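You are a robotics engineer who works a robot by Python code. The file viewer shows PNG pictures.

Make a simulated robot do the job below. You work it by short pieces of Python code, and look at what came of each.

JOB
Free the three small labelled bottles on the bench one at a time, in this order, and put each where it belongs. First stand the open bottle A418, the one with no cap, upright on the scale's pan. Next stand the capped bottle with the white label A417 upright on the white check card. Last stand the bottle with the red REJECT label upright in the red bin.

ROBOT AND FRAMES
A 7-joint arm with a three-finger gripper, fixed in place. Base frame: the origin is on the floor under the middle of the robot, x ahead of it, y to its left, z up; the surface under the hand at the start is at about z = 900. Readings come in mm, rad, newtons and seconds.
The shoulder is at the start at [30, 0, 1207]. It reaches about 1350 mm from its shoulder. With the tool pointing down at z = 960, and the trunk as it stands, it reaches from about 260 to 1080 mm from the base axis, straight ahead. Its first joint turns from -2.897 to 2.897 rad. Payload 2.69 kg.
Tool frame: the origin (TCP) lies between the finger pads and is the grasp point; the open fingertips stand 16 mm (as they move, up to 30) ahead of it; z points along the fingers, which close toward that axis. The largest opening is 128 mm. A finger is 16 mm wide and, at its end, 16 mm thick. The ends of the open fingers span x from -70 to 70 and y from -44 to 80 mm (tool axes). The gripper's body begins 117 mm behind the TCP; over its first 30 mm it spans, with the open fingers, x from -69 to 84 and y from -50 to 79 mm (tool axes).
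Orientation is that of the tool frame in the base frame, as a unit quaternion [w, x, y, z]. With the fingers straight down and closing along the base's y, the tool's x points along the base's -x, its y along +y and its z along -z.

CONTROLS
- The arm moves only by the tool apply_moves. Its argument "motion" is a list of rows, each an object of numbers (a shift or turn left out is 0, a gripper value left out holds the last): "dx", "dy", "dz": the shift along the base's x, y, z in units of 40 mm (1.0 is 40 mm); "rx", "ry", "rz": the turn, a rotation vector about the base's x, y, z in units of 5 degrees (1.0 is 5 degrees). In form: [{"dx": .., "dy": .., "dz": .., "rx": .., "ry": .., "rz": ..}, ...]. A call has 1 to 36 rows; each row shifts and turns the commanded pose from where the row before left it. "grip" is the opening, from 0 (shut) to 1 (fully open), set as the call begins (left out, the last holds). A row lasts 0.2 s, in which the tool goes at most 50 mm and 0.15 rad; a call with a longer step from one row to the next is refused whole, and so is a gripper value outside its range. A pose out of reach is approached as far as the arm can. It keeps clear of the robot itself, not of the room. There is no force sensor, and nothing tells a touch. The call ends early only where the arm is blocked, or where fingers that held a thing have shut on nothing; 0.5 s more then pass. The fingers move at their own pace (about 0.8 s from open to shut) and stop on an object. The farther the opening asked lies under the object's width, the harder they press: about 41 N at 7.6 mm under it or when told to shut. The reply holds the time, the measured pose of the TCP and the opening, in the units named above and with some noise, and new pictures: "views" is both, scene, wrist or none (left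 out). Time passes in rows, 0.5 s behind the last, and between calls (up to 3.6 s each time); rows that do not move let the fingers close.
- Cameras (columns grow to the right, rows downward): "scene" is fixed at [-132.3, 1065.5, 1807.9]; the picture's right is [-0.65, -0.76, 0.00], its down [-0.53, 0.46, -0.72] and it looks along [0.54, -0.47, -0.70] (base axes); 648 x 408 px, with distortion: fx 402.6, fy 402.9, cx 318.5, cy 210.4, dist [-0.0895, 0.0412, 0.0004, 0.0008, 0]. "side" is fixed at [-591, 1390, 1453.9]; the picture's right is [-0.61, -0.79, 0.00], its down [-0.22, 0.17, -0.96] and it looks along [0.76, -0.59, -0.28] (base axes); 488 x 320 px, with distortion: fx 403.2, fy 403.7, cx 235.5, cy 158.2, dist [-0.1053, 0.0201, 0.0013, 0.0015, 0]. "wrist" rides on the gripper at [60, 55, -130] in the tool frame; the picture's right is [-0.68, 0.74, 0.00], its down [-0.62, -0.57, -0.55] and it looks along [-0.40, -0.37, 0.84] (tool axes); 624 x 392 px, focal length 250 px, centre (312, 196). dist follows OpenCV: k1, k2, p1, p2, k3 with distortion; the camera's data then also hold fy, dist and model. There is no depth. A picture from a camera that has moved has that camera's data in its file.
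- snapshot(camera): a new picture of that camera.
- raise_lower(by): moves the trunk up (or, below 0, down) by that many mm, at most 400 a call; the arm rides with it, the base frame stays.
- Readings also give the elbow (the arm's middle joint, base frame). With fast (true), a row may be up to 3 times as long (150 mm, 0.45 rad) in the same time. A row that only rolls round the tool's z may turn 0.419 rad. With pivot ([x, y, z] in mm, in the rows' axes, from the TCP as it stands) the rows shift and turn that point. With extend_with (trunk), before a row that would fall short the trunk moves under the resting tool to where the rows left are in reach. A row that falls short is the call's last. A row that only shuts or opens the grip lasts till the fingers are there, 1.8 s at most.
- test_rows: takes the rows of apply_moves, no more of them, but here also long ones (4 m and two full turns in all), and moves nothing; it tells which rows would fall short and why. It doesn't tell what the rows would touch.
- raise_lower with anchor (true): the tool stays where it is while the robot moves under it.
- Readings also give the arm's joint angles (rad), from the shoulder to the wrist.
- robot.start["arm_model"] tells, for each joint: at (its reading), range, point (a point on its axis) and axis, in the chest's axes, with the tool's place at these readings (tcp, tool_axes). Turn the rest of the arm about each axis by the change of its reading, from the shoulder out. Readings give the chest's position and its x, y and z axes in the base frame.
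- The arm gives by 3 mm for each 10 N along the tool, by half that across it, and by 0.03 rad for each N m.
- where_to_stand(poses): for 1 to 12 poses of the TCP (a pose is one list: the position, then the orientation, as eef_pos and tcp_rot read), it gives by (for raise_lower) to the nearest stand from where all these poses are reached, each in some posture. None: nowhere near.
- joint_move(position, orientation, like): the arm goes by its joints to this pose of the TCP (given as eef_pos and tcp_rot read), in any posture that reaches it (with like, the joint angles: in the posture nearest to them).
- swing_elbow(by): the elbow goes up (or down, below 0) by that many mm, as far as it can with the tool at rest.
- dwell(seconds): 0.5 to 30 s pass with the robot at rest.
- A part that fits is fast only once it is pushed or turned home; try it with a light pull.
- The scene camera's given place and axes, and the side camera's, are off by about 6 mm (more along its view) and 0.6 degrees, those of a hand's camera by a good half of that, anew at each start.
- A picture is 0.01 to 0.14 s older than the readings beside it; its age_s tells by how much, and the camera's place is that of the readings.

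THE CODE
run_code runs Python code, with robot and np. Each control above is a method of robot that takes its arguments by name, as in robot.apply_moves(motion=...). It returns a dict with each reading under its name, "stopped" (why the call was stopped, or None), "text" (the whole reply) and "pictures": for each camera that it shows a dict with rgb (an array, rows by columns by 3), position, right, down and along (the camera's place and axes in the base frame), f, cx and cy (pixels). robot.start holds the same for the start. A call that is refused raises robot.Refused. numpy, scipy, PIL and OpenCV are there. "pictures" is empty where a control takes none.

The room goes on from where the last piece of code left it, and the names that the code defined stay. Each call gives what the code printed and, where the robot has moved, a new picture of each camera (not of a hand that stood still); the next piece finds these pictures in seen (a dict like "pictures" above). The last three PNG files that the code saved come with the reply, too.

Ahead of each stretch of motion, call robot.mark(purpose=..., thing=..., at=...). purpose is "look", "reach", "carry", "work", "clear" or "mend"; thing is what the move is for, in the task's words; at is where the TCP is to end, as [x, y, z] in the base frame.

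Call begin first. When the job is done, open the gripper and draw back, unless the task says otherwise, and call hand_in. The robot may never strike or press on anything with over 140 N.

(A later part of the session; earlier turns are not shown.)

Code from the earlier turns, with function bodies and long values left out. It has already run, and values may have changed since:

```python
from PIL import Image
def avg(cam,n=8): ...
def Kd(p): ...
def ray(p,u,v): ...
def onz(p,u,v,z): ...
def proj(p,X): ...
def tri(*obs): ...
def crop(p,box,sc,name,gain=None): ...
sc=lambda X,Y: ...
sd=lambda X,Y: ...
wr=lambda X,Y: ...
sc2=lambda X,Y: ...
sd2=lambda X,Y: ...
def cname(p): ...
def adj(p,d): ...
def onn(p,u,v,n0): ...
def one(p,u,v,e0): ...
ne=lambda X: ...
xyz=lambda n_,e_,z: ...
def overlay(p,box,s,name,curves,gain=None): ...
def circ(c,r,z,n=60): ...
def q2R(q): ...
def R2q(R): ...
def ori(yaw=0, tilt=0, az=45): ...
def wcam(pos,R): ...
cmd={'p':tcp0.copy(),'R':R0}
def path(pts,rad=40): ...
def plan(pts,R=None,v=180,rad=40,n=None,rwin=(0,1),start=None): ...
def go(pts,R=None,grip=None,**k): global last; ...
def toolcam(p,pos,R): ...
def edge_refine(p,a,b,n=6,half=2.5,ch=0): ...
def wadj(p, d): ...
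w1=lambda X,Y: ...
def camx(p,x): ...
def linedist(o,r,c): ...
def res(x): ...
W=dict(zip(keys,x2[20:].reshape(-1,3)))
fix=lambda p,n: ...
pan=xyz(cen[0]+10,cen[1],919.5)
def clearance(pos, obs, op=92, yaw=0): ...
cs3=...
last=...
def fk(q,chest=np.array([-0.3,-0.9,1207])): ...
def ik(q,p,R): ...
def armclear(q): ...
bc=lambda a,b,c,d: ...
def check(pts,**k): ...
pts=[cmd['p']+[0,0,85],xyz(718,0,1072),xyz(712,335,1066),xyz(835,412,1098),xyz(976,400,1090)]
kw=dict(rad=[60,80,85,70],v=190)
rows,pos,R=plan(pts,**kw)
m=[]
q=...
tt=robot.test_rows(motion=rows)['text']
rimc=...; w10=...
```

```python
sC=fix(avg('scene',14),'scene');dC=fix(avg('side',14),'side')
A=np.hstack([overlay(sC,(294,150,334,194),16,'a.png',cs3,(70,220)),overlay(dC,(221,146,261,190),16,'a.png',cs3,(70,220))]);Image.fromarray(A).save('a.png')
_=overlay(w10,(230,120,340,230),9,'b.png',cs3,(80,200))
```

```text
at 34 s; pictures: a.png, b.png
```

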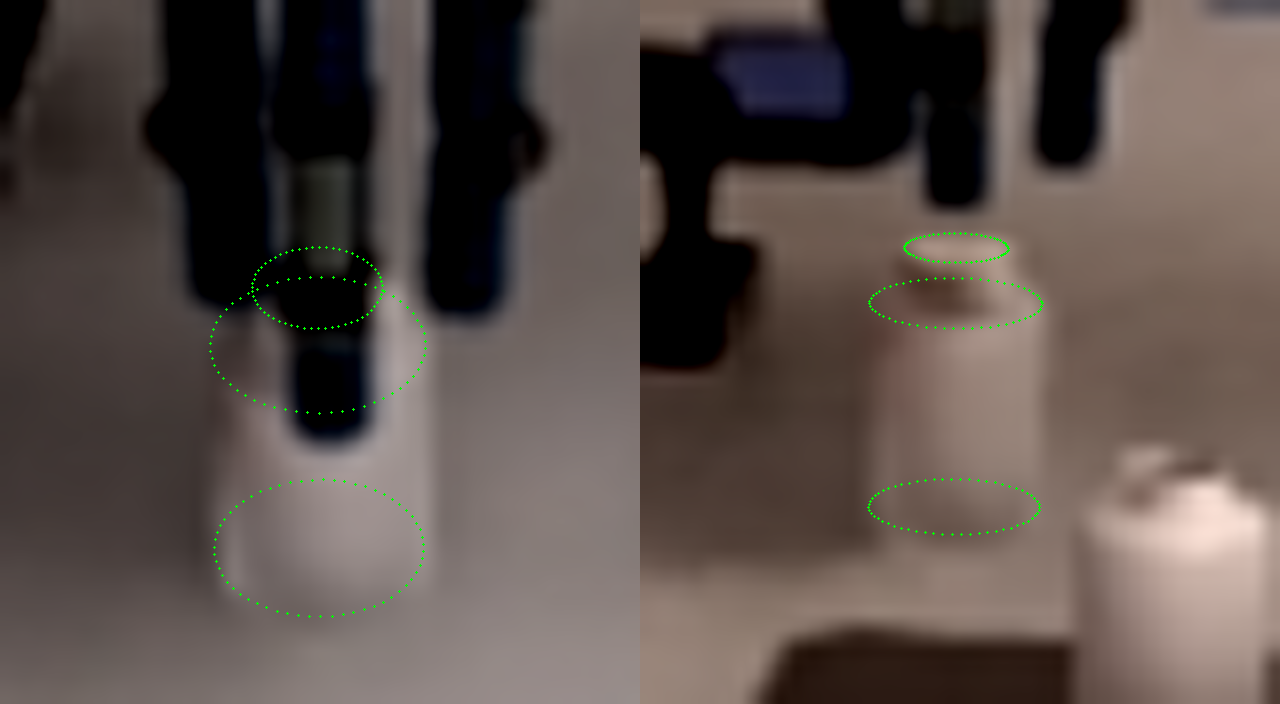

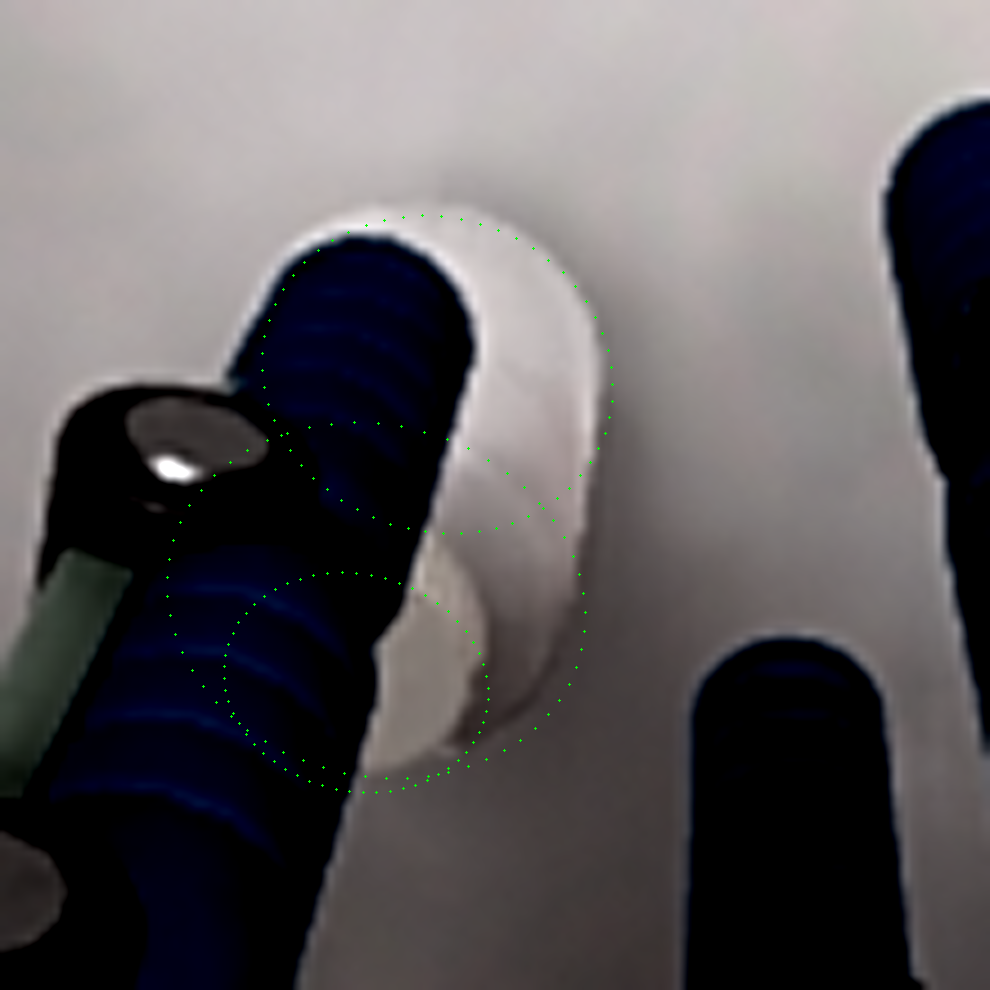

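```python
robot.mark(purpose='mend',thing='bottle with the red REJECT label',at=[670,384,939])
pts=[[664,389,1022],[670,384.3,975]]
go(pts,ori(45),grip=0.72,rad=30,n=9)
W11=avg('wrist',8);w11=fix(W11,'wrist')
_=overlay(w11,(230,80,390,240),6,'b.png',cs3)
```

```text
clock: 36.8
eef_pos: [669.3, 384.0, 974.3]
tcp_rot: [-0.001, -0.384, 0.923, -0.001]
opening: 92.3
joint angles: [-0.541, 0.379, 0.588, 1.388, 0.0, 0.787, -0.246]
elbow: [332.6, 183.8, 1581.9]
joints allow a turn about the tool's z of: [3.142, -2.618]
trunk travel left (down, up): [-154.0, 196.0]
chest position: [-0.4, -0.8, 1207.0]
chest axes: [[1.0, -0.0002, 0.0], [0.0002, 1.0, -0.0002], [0.0, 0.0002, 1.0]] 
stopped: None cmd [670.  384.3 975. ] rows 9
at 37 s; pictures: scene, wrist, side, b.png
```

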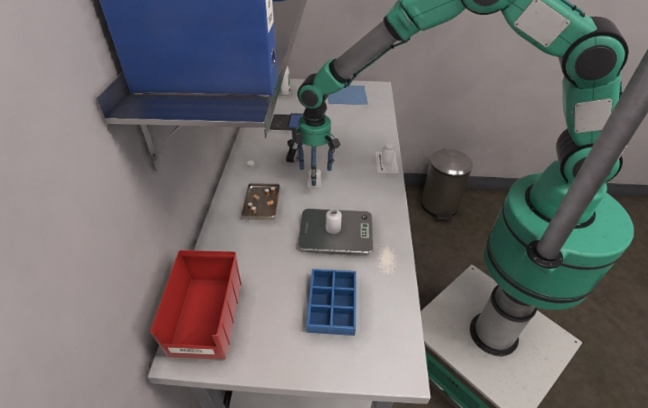

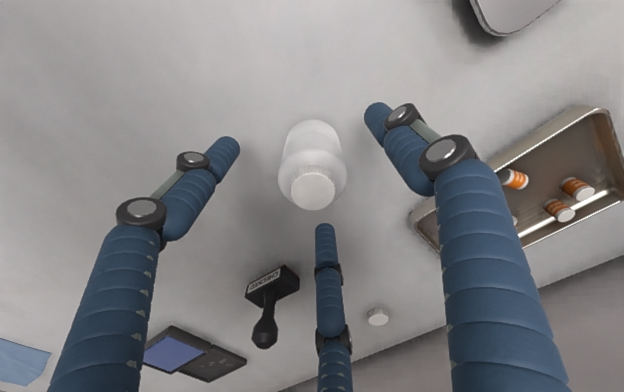

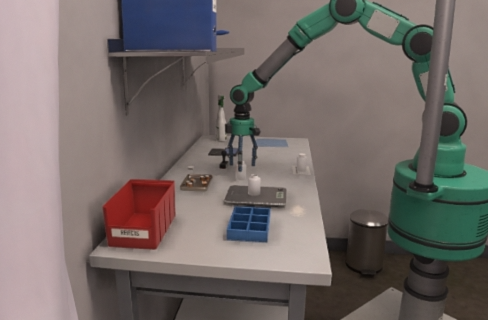

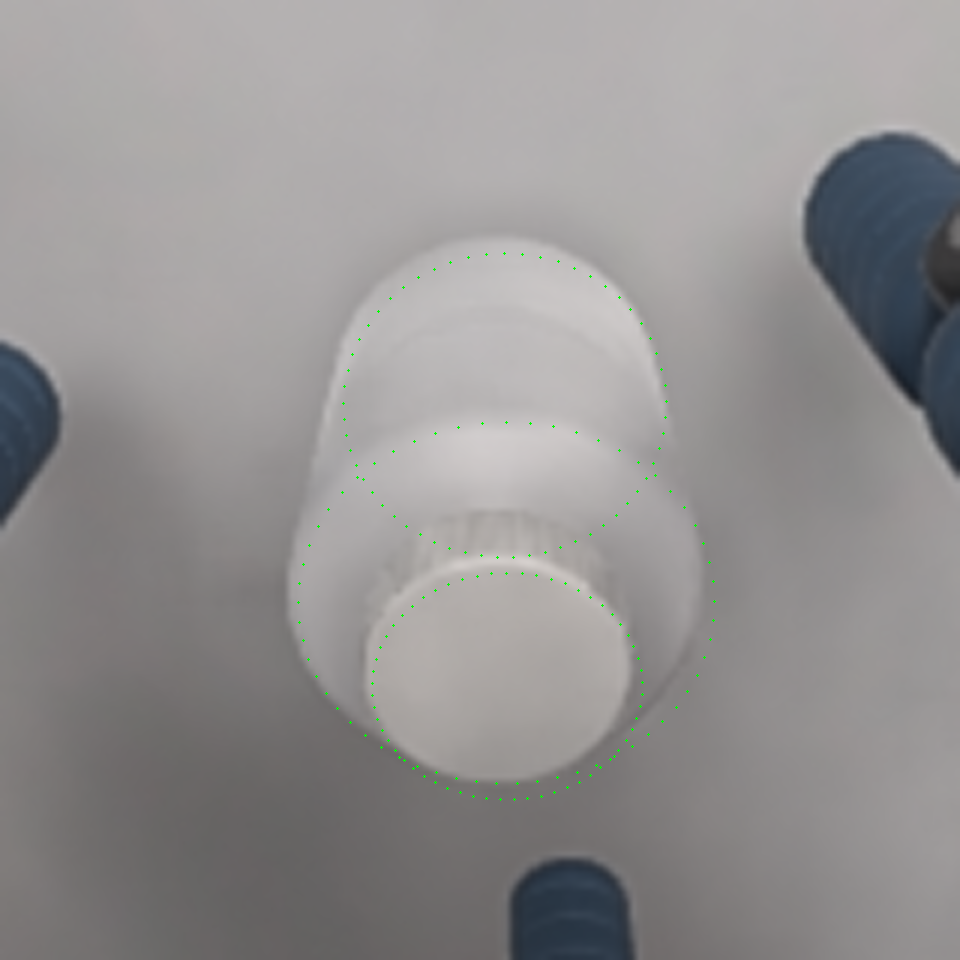

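```python
T3=onz(w11,230+499/6,80+669/6,974.8);print(T3)
robot.mark(purpose='mend',thing='bottle with the red REJECT label',at=[float(T3[0]),float(T3[1]),938])
go([[T3[0]+0.2,T3[1],938.5]],n=4)
last=robot.apply_moves(motion=[{},{}],grip=0.0);print(last['opening'],last['eef_pos'],last['clock'])
G3=np.array(last['eef_pos'])
Wa=avg('wrist',5)
if 38<last['opening']<47:
    robot.mark(purpose='carry',thing='bottle with the red REJECT label',at=[float(v) for v in xyz(978,355,943)])
    go([cmd['p']+[0,0,20]],n=5)
Wb=avg('wrist',5)
Image.fromarray(np.hstack([overlay(p_,(230,100,390,280),5,'a.png',[]) for p_ in (Wa,Wb)])).save('a.png')
crop(avg('side',8),(211,130,271,190),14,'b.png',(50,220))
```

```text
[669.21 384.83 974.8 ]
clock: 37.9
eef_pos: [667.5, 384.5, 937.3]
tcp_rot: [-0.001, -0.384, 0.923, -0.001]
opening: 92.3
joint angles: [-0.543, 0.415, 0.609, 1.381, 0.0, 0.74, -0.244]
elbow: [350.3, 190.3, 1563.0]
joints allow a turn about the tool's z of: [3.142, -2.618]
trunk travel left (down, up): [-154.0, 196.0]
chest position: [-0.2, -0.8, 1207.0]
chest axes: [[1.0, -0.0002, -0.0001], [0.0002, 1.0, -0.0002], [0.0001, 0.0002, 1.0]] 
stopped: None cmd [669.41 384.83 938.5 ] rows 4
44.3 [667.7, 384.4, 937.5] 39.5
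clock: 40.9
eef_pos: [667.8, 384.5, 958.1]
tcp_rot: [-0.001, -0.384, 0.923, -0.001]
opening: 44.3
joint angles: [-0.543, 0.394, 0.597, 1.386, 0.0, 0.766, -0.244]
elbow: [336.9, 186.9, 1575.1]
joints allow a turn about the tool's z of: [3.142, -2.618]
trunk travel left (down, up): [-154.0, 196.0]
chest position: [-0.3, -0.9, 1207.0]
chest axes: [[1.0, -0.0002, -0.0001], [0.0002, 1.0, -0.0001], [0.0001, 0.0001, 1.0]] 
stopped: None cmd [669.41 384.83 958.5 ] rows 5
at 41 s; pictures: scene, wrist, side, a.png, b.png
```

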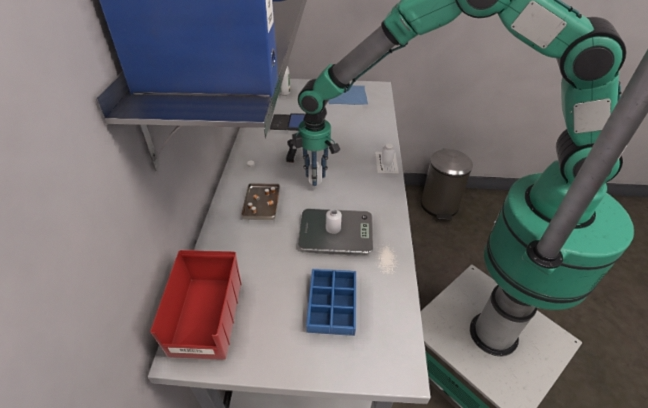

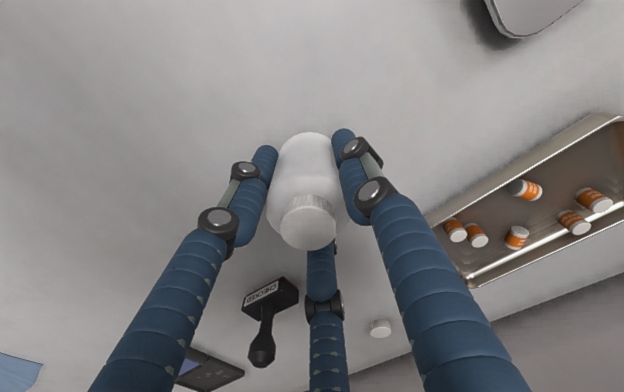

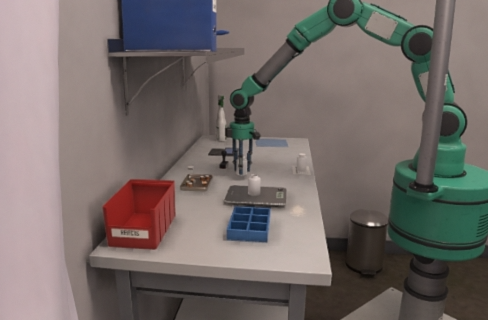

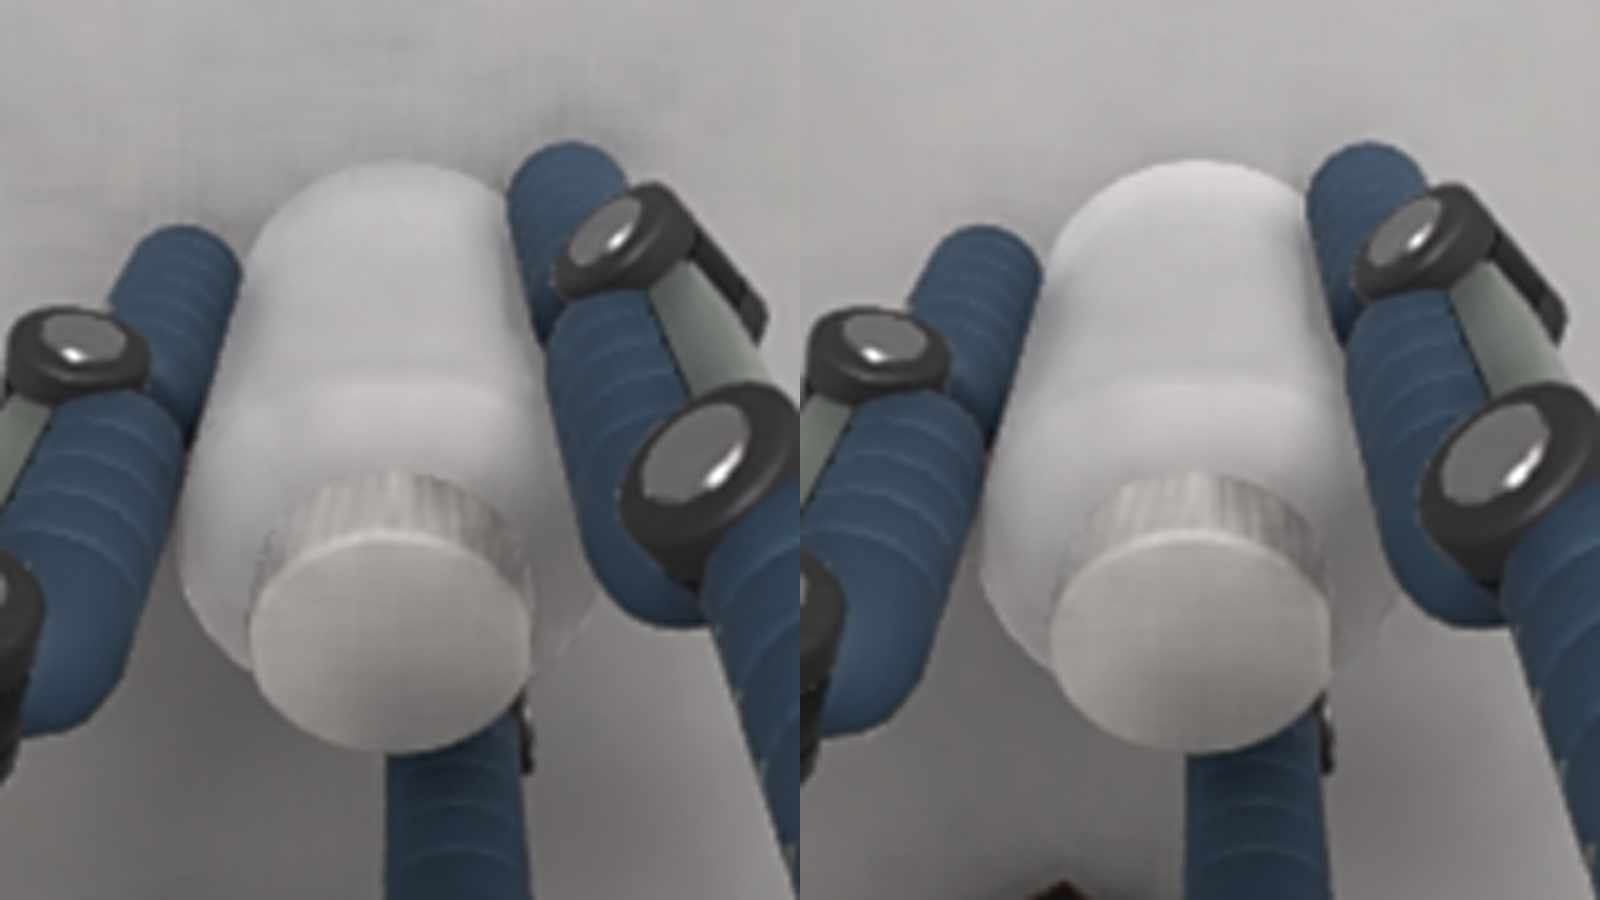

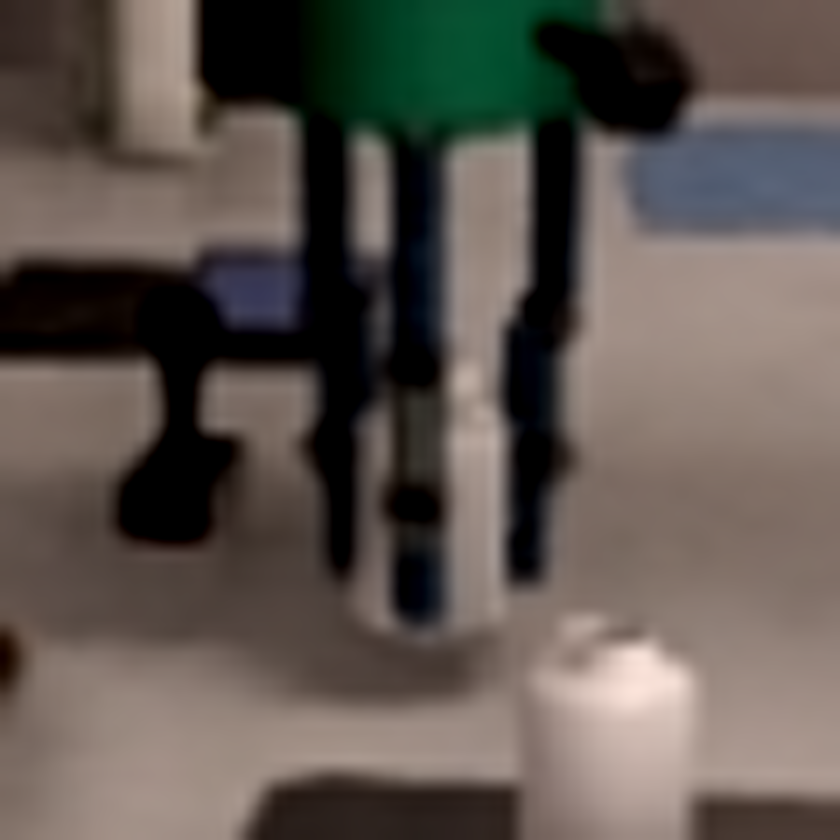

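```python
pts=[cmd['p']+[0,0,65],xyz(718,0,1066),xyz(712,335,1062),xyz(835,412,1091),xyz(976,400,1083)]
kw=dict(rad=[50,80,85,70],v=170)
rows,pos,R=plan(pts,**kw);q=np.array(last['joint angles']);m=[]
for p_ in pos: q=ik(q,p_,R);m.append(armclear(q))
tt=robot.test_rows(motion=rows)['text'];print(min(m),tt)
if min(m)>25 and tt.startswith('every'):
    robot.mark(purpose='carry',thing='bottle with the red REJECT label',at=[float(v) for v in xyz(978,355,942)])
    go(pts,**kw)
    print(ne(np.array(last['eef_pos'])),armclear(np.array(last['joint angles'])))
    W10=avg('wrist',8);w10=fix(W10,'wrist')
    _=overlay(w10,(0,0,624,392),2,'a.png',rimc+[circ(xyz(978,355,0),22.5,905)])
    crop(avg('scene',5),(60,0,400,380),3,'b.png')
    crop(avg('side',5),(60,0,400,280),3,'c.png')
```

```text
32.0967000225055 every row is in reach
clock: 48.5
eef_pos: [408.9, 972.2, 1083.5]
tcp_rot: [-0.001, -0.384, 0.923, -0.001]
opening: 43.8
joint angles: [-1.199, 1.208, 0.026, 0.405, 0.002, 1.503, 0.412]
elbow: [225.5, 497.1, 1352.7]
joints allow a turn about the tool's z of: [2.443, -3.316]
trunk travel left (down, up): [-154.0, 196.0]
chest position: [-0.3, -0.7, 1207.0]
chest axes: [[1.0, -0.0002, -0.0001], [0.0002, 1.0, -0.0002], [0.0001, 0.0002, 1.0]] 
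stopped: None cmd [ 409.51  972.05 1083.  ] rows 36
[ 975.67  400.54 1083.5 ] 31.82416730849721
at 48 s; pictures: scene, wrist, side, a.png, b.png, c.png
```

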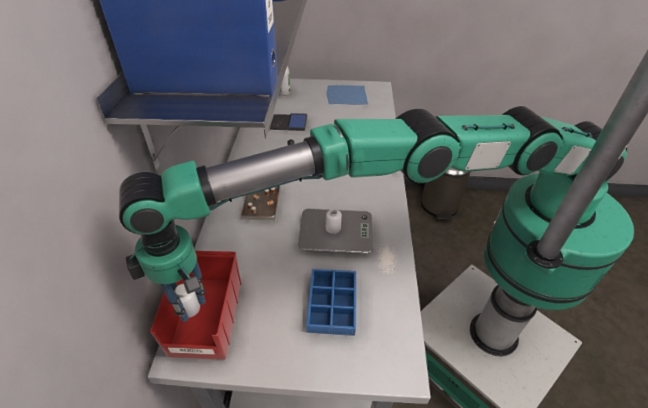

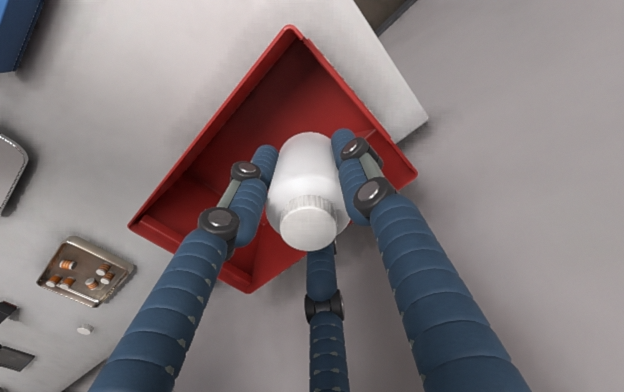

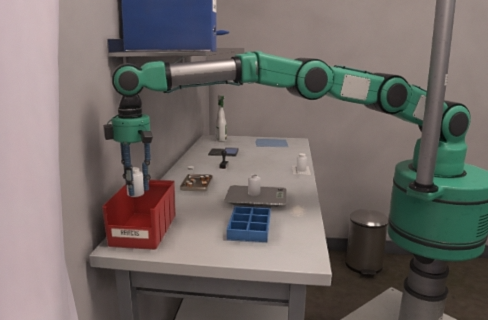

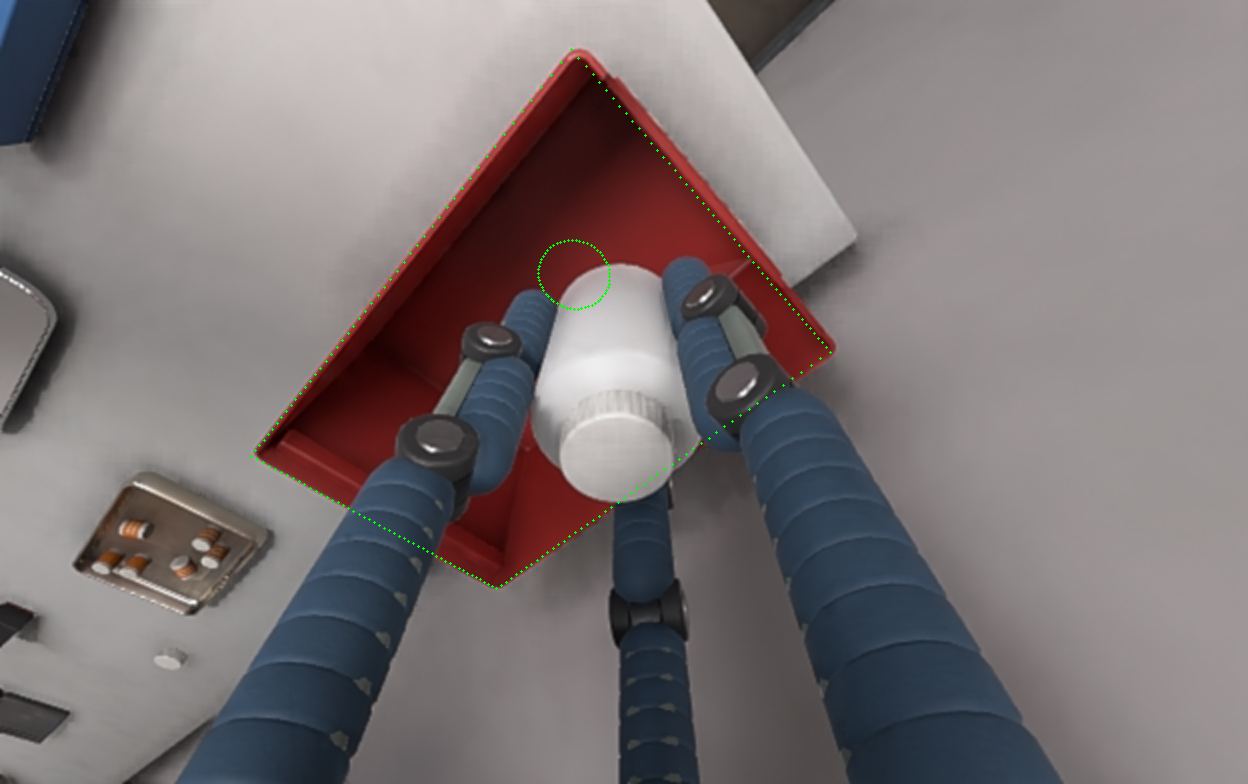

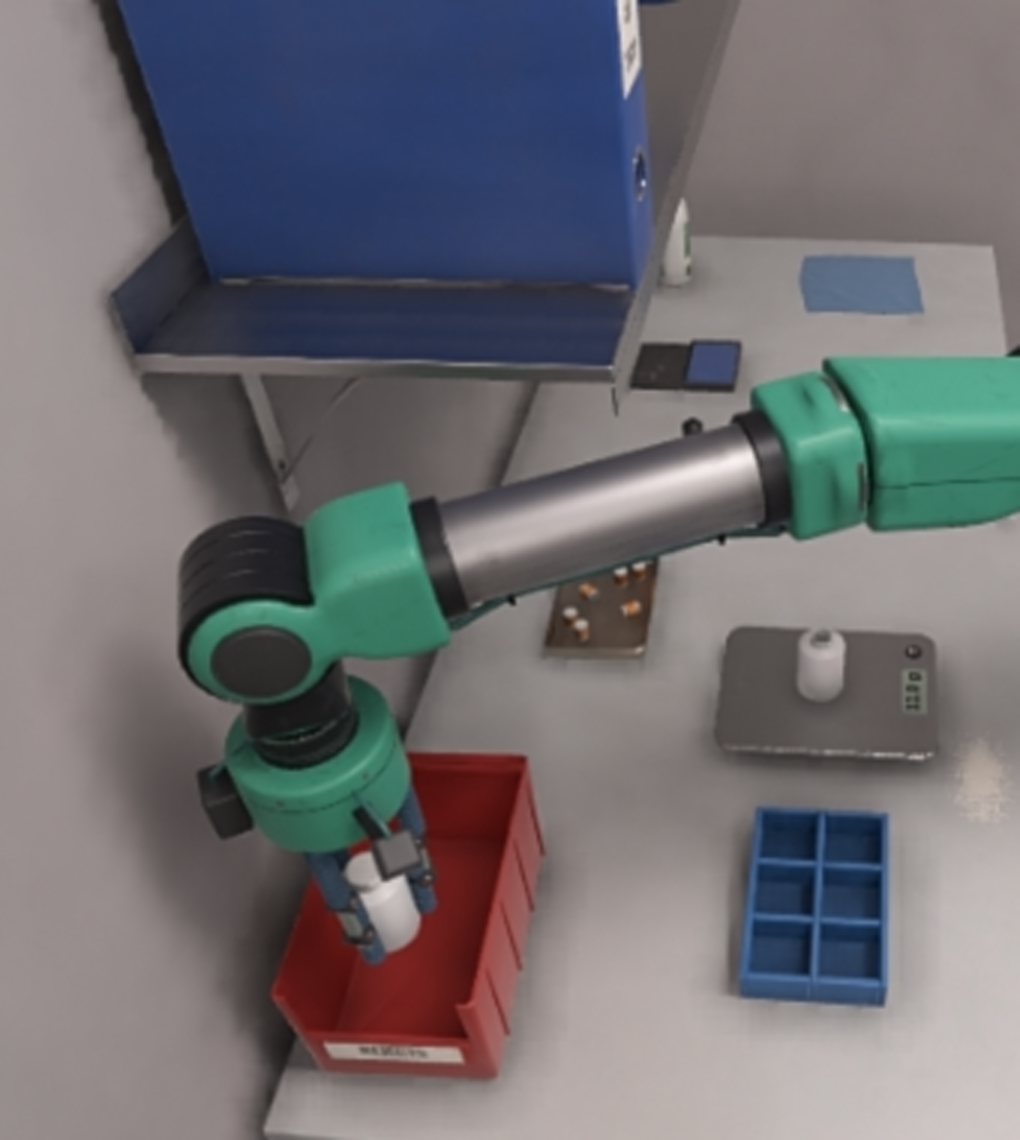

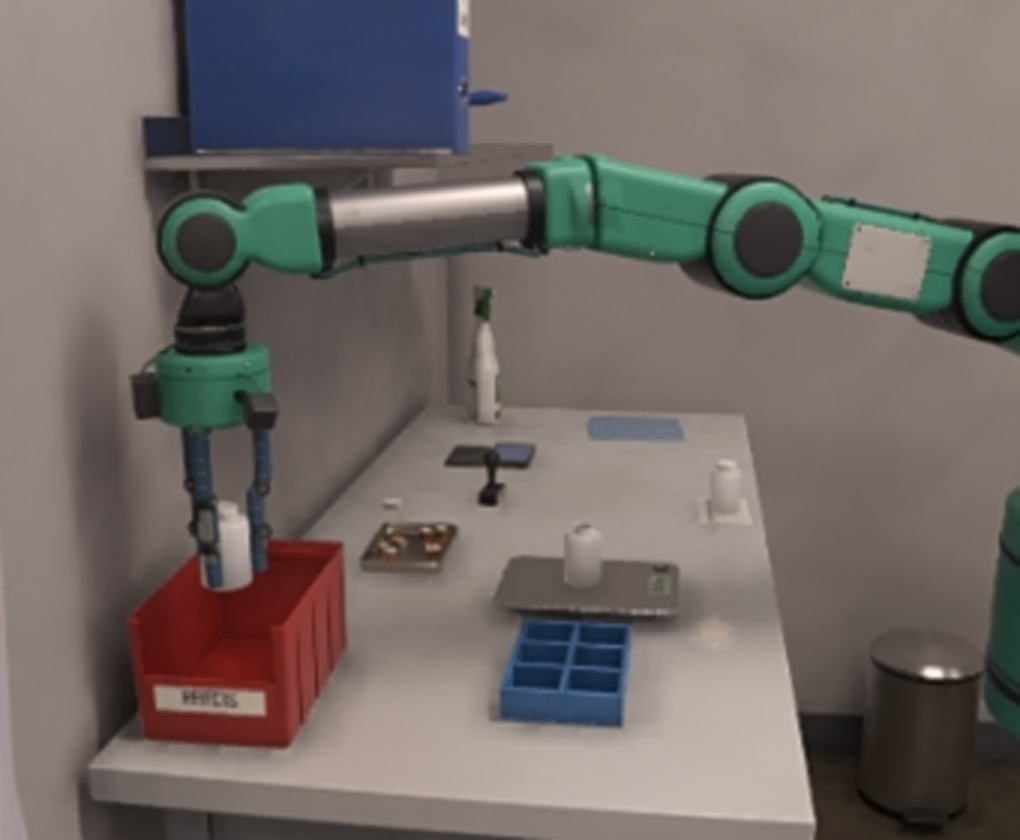

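```python
pts=[xyz(977,388,1025),xyz(980,350,980),xyz(980,350,940.3)]
kw=dict(rad=[30,22],v=85)
rows,pos,R=plan(pts,**kw);q=np.array(last['joint angles']);m=[]
for p_ in pos: q=ik(q,p_,R);m.append(armclear(q))
tt=robot.test_rows(motion=rows)['text'];print(min(m),tt)
if min(m)>25 and tt.startswith('every'):
    robot.mark(purpose='carry',thing='bottle with the red REJECT label',at=[float(v) for v in pts[-1]])
    go(pts,**kw)
    print(ne(np.array(last['eef_pos'])))
    W12=avg('wrist',8);w12=fix(W12,'wrist')
    _=overlay(w12,(0,0,624,392),2,'a.png',rimc)
    Image.fromarray(np.hstack([overlay(p_,(230,100,390,280),5,'b.png',[]) for p_ in (W10,W12)])).save('b.png')
    sC=fix(avg('scene',8),'scene')
    _=overlay(sC,(140,240,260,370),8,'c.png',[circ(last['eef_pos'],21,905)])
```

```text
32.0051687593964 every row is in reach
clock: 51.4
eef_pos: [446.6, 939.7, 941.8]
tcp_rot: [0.002, -0.384, 0.923, 0.001]
opening: 43.8
joint angles: [-1.154, 1.152, 0.183, 0.559, 0.0, 1.246, 0.365]
elbow: [246.7, 484.7, 1340.6]
joints allow a turn about the tool's z of: [2.618, -3.316]
trunk travel left (down, up): [-154.0, 196.0]
chest position: [-0.3, -0.7, 1207.0]
chest axes: [[1.0, -0.0002, -0.0001], [0.0002, 1.0, -0.0003], [0.0001, 0.0003, 1.0]] 
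stopped: None cmd [447.62 939.43 940.3 ] rows 14
[979.46 350.91 941.8 ]
at 51 s; pictures: scene, wrist, side, a.png, b.png, c.png
```

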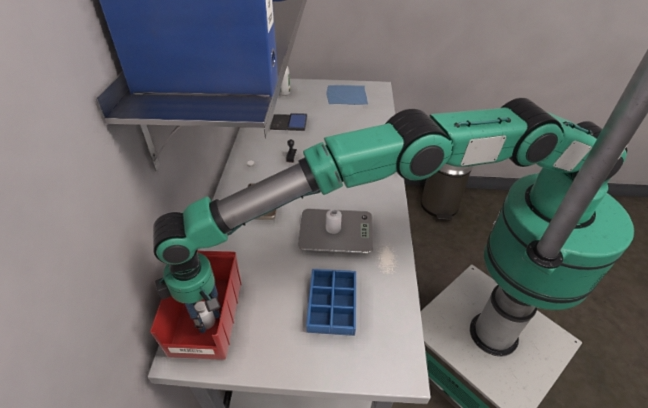

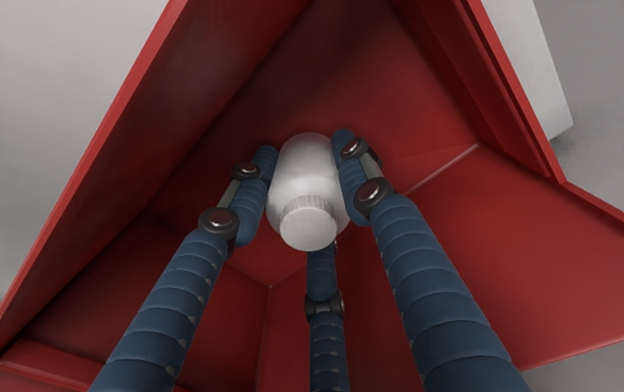

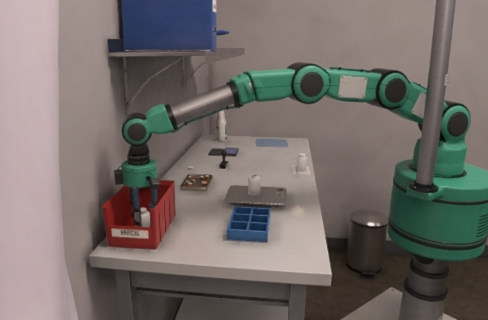

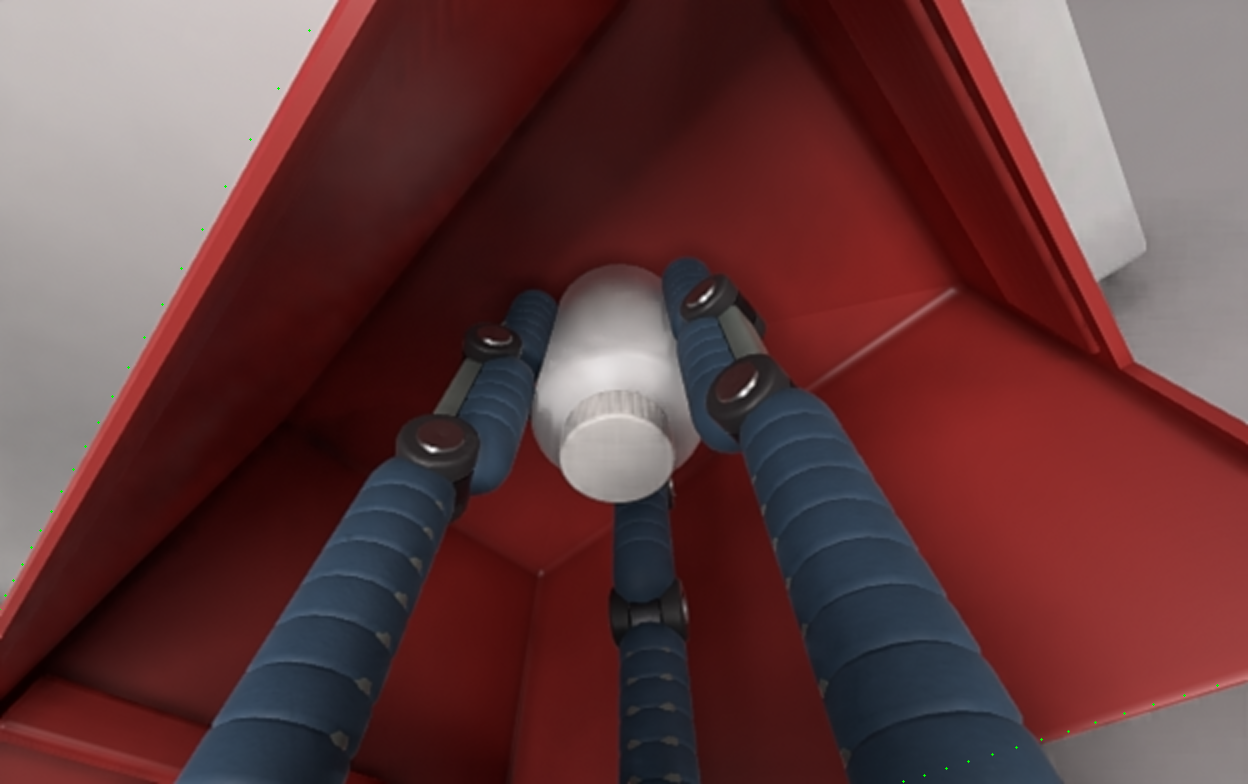

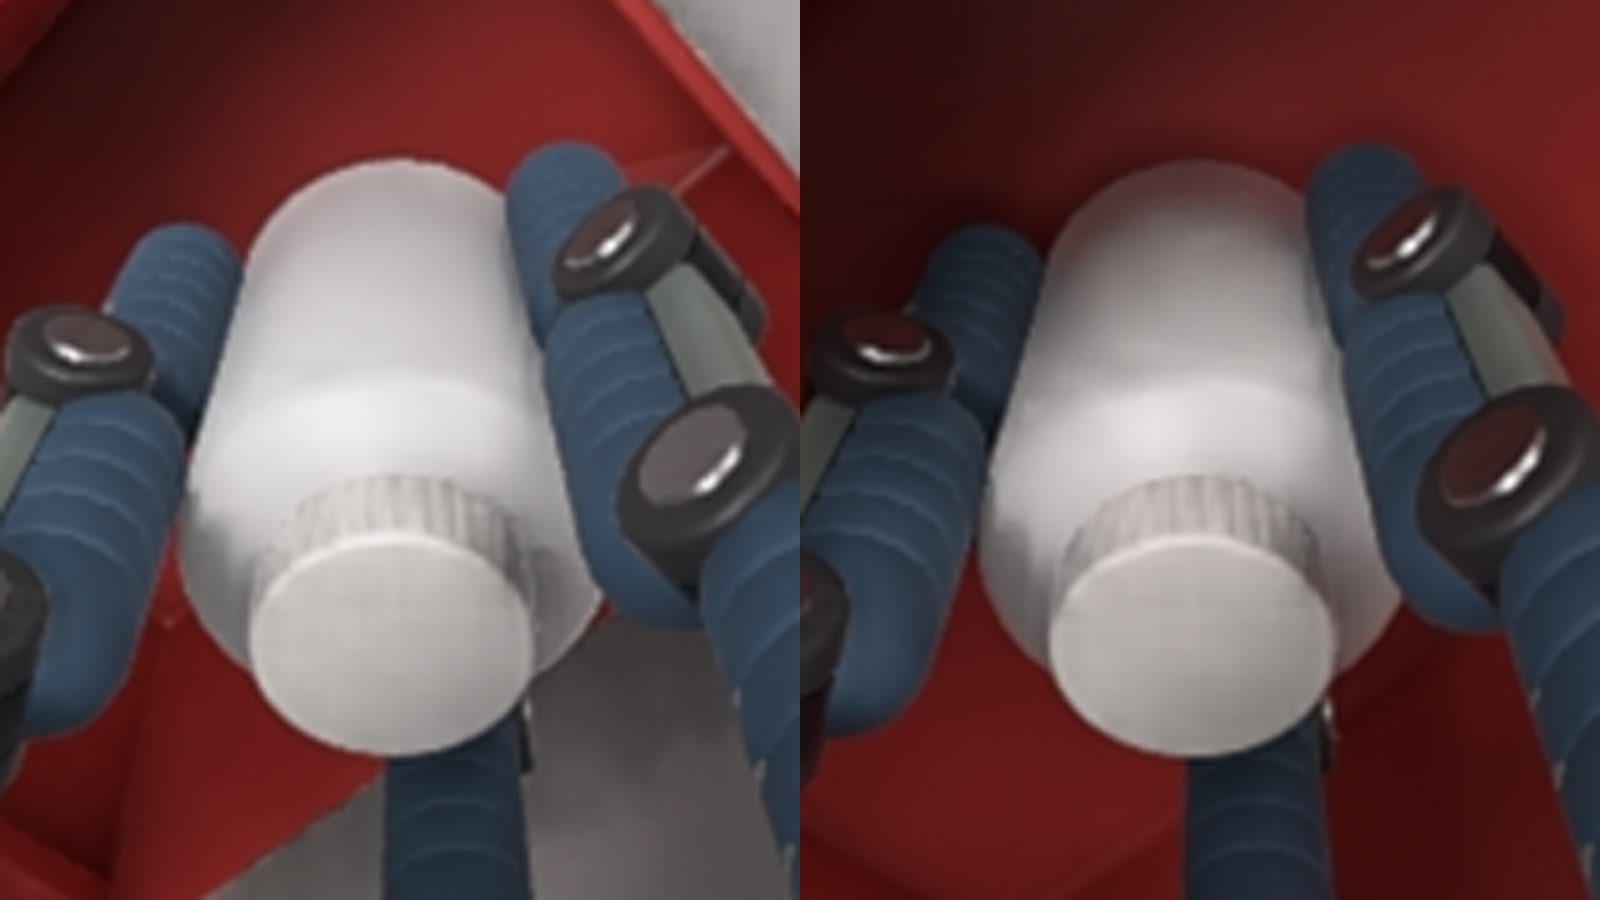

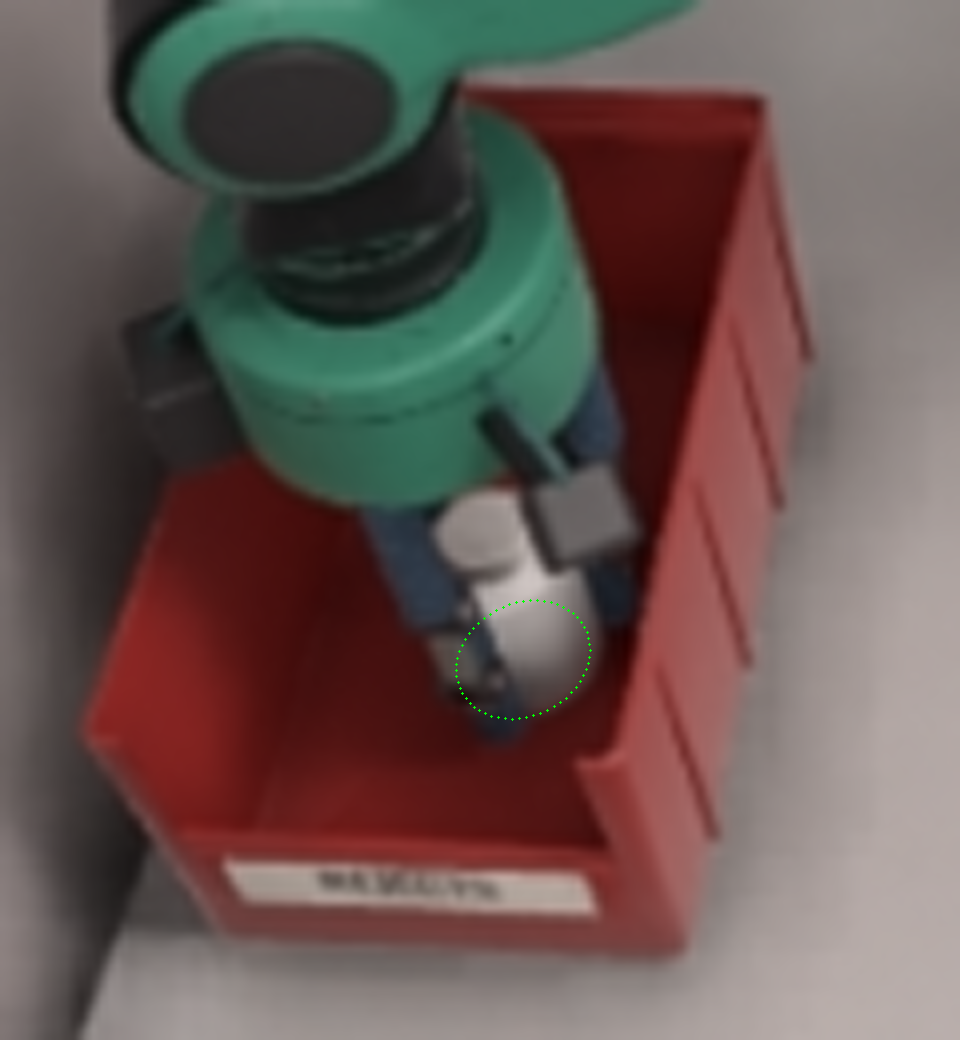

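```python
pts=[xyz(980,350,1000),xyz(976,392,1040),xyz(968,402,1092),xyz(850,400,1125)]
kw=dict(rad=[15,25,25],v=130)
rows,pos,R=plan(pts,**kw);q=np.array(last['joint angles']);m=[]
for p_ in pos: q=ik(q,p_,R);m.append(armclear(q))
B3=np.array(last['eef_pos'])
tt=robot.test_rows(motion=rows)['text'];cl=clearance(pos,[(B3,22.5,965),(B3,14,980)],op=67,yaw=45)[0];print(np.round(m),tt,cl)
robot.mark(purpose='clear',thing='bottle with the red REJECT label',at=[float(v) for v in pts[-1]])
last=robot.apply_moves(motion=[{}],grip=0.53);print(last['opening'],last['eef_pos'])
crop(avg('wrist',3),(0,0,624,392),2,'a.png')
if min(m)>22 and tt.startswith('every') and min(cl)>7 and last['opening']>63:
    go(pts,**kw)
    crop(avg('scene',8),(130,60,450,408),4,'b.png')
    crop(avg('side',8),(80,80,340,290),5,'c.png')
```

```text
[69. 67. 62. 53. 42. 31. 29. 32. 33. 33. 39. 46. 53. 60. 66. 67. 68. 69.] every row is in reach [np.float64(10.1), np.float64(14.7)]
67.9 [447.0, 940.7, 940.0]
clock: 56.1
eef_pos: [317.8, 882.4, 1124.7]
tcp_rot: [0.002, -0.383, 0.924, 0.001]
opening: 67.9
joint angles: [-1.257, 0.703, 0.283, 0.922, 0.0, 1.227, 0.468]
elbow: [162.6, 413.3, 1534.7]
joints allow a turn about the tool's z of: [2.443, -3.491]
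trunk travel left (down, up): [-154.0, 196.0]
chest position: [-0.3, -0.7, 1207.0]
chest axes: [[1.0, -0.0002, -0.0001], [0.0002, 1.0, -0.0002], [0.0001, 0.0002, 1.0]] 
stopped: None cmd [ 320.21  883.16 1125.  ] rows 17
at 56 s; pictures: scene, wrist, side, a.png, b.png, c.png
```

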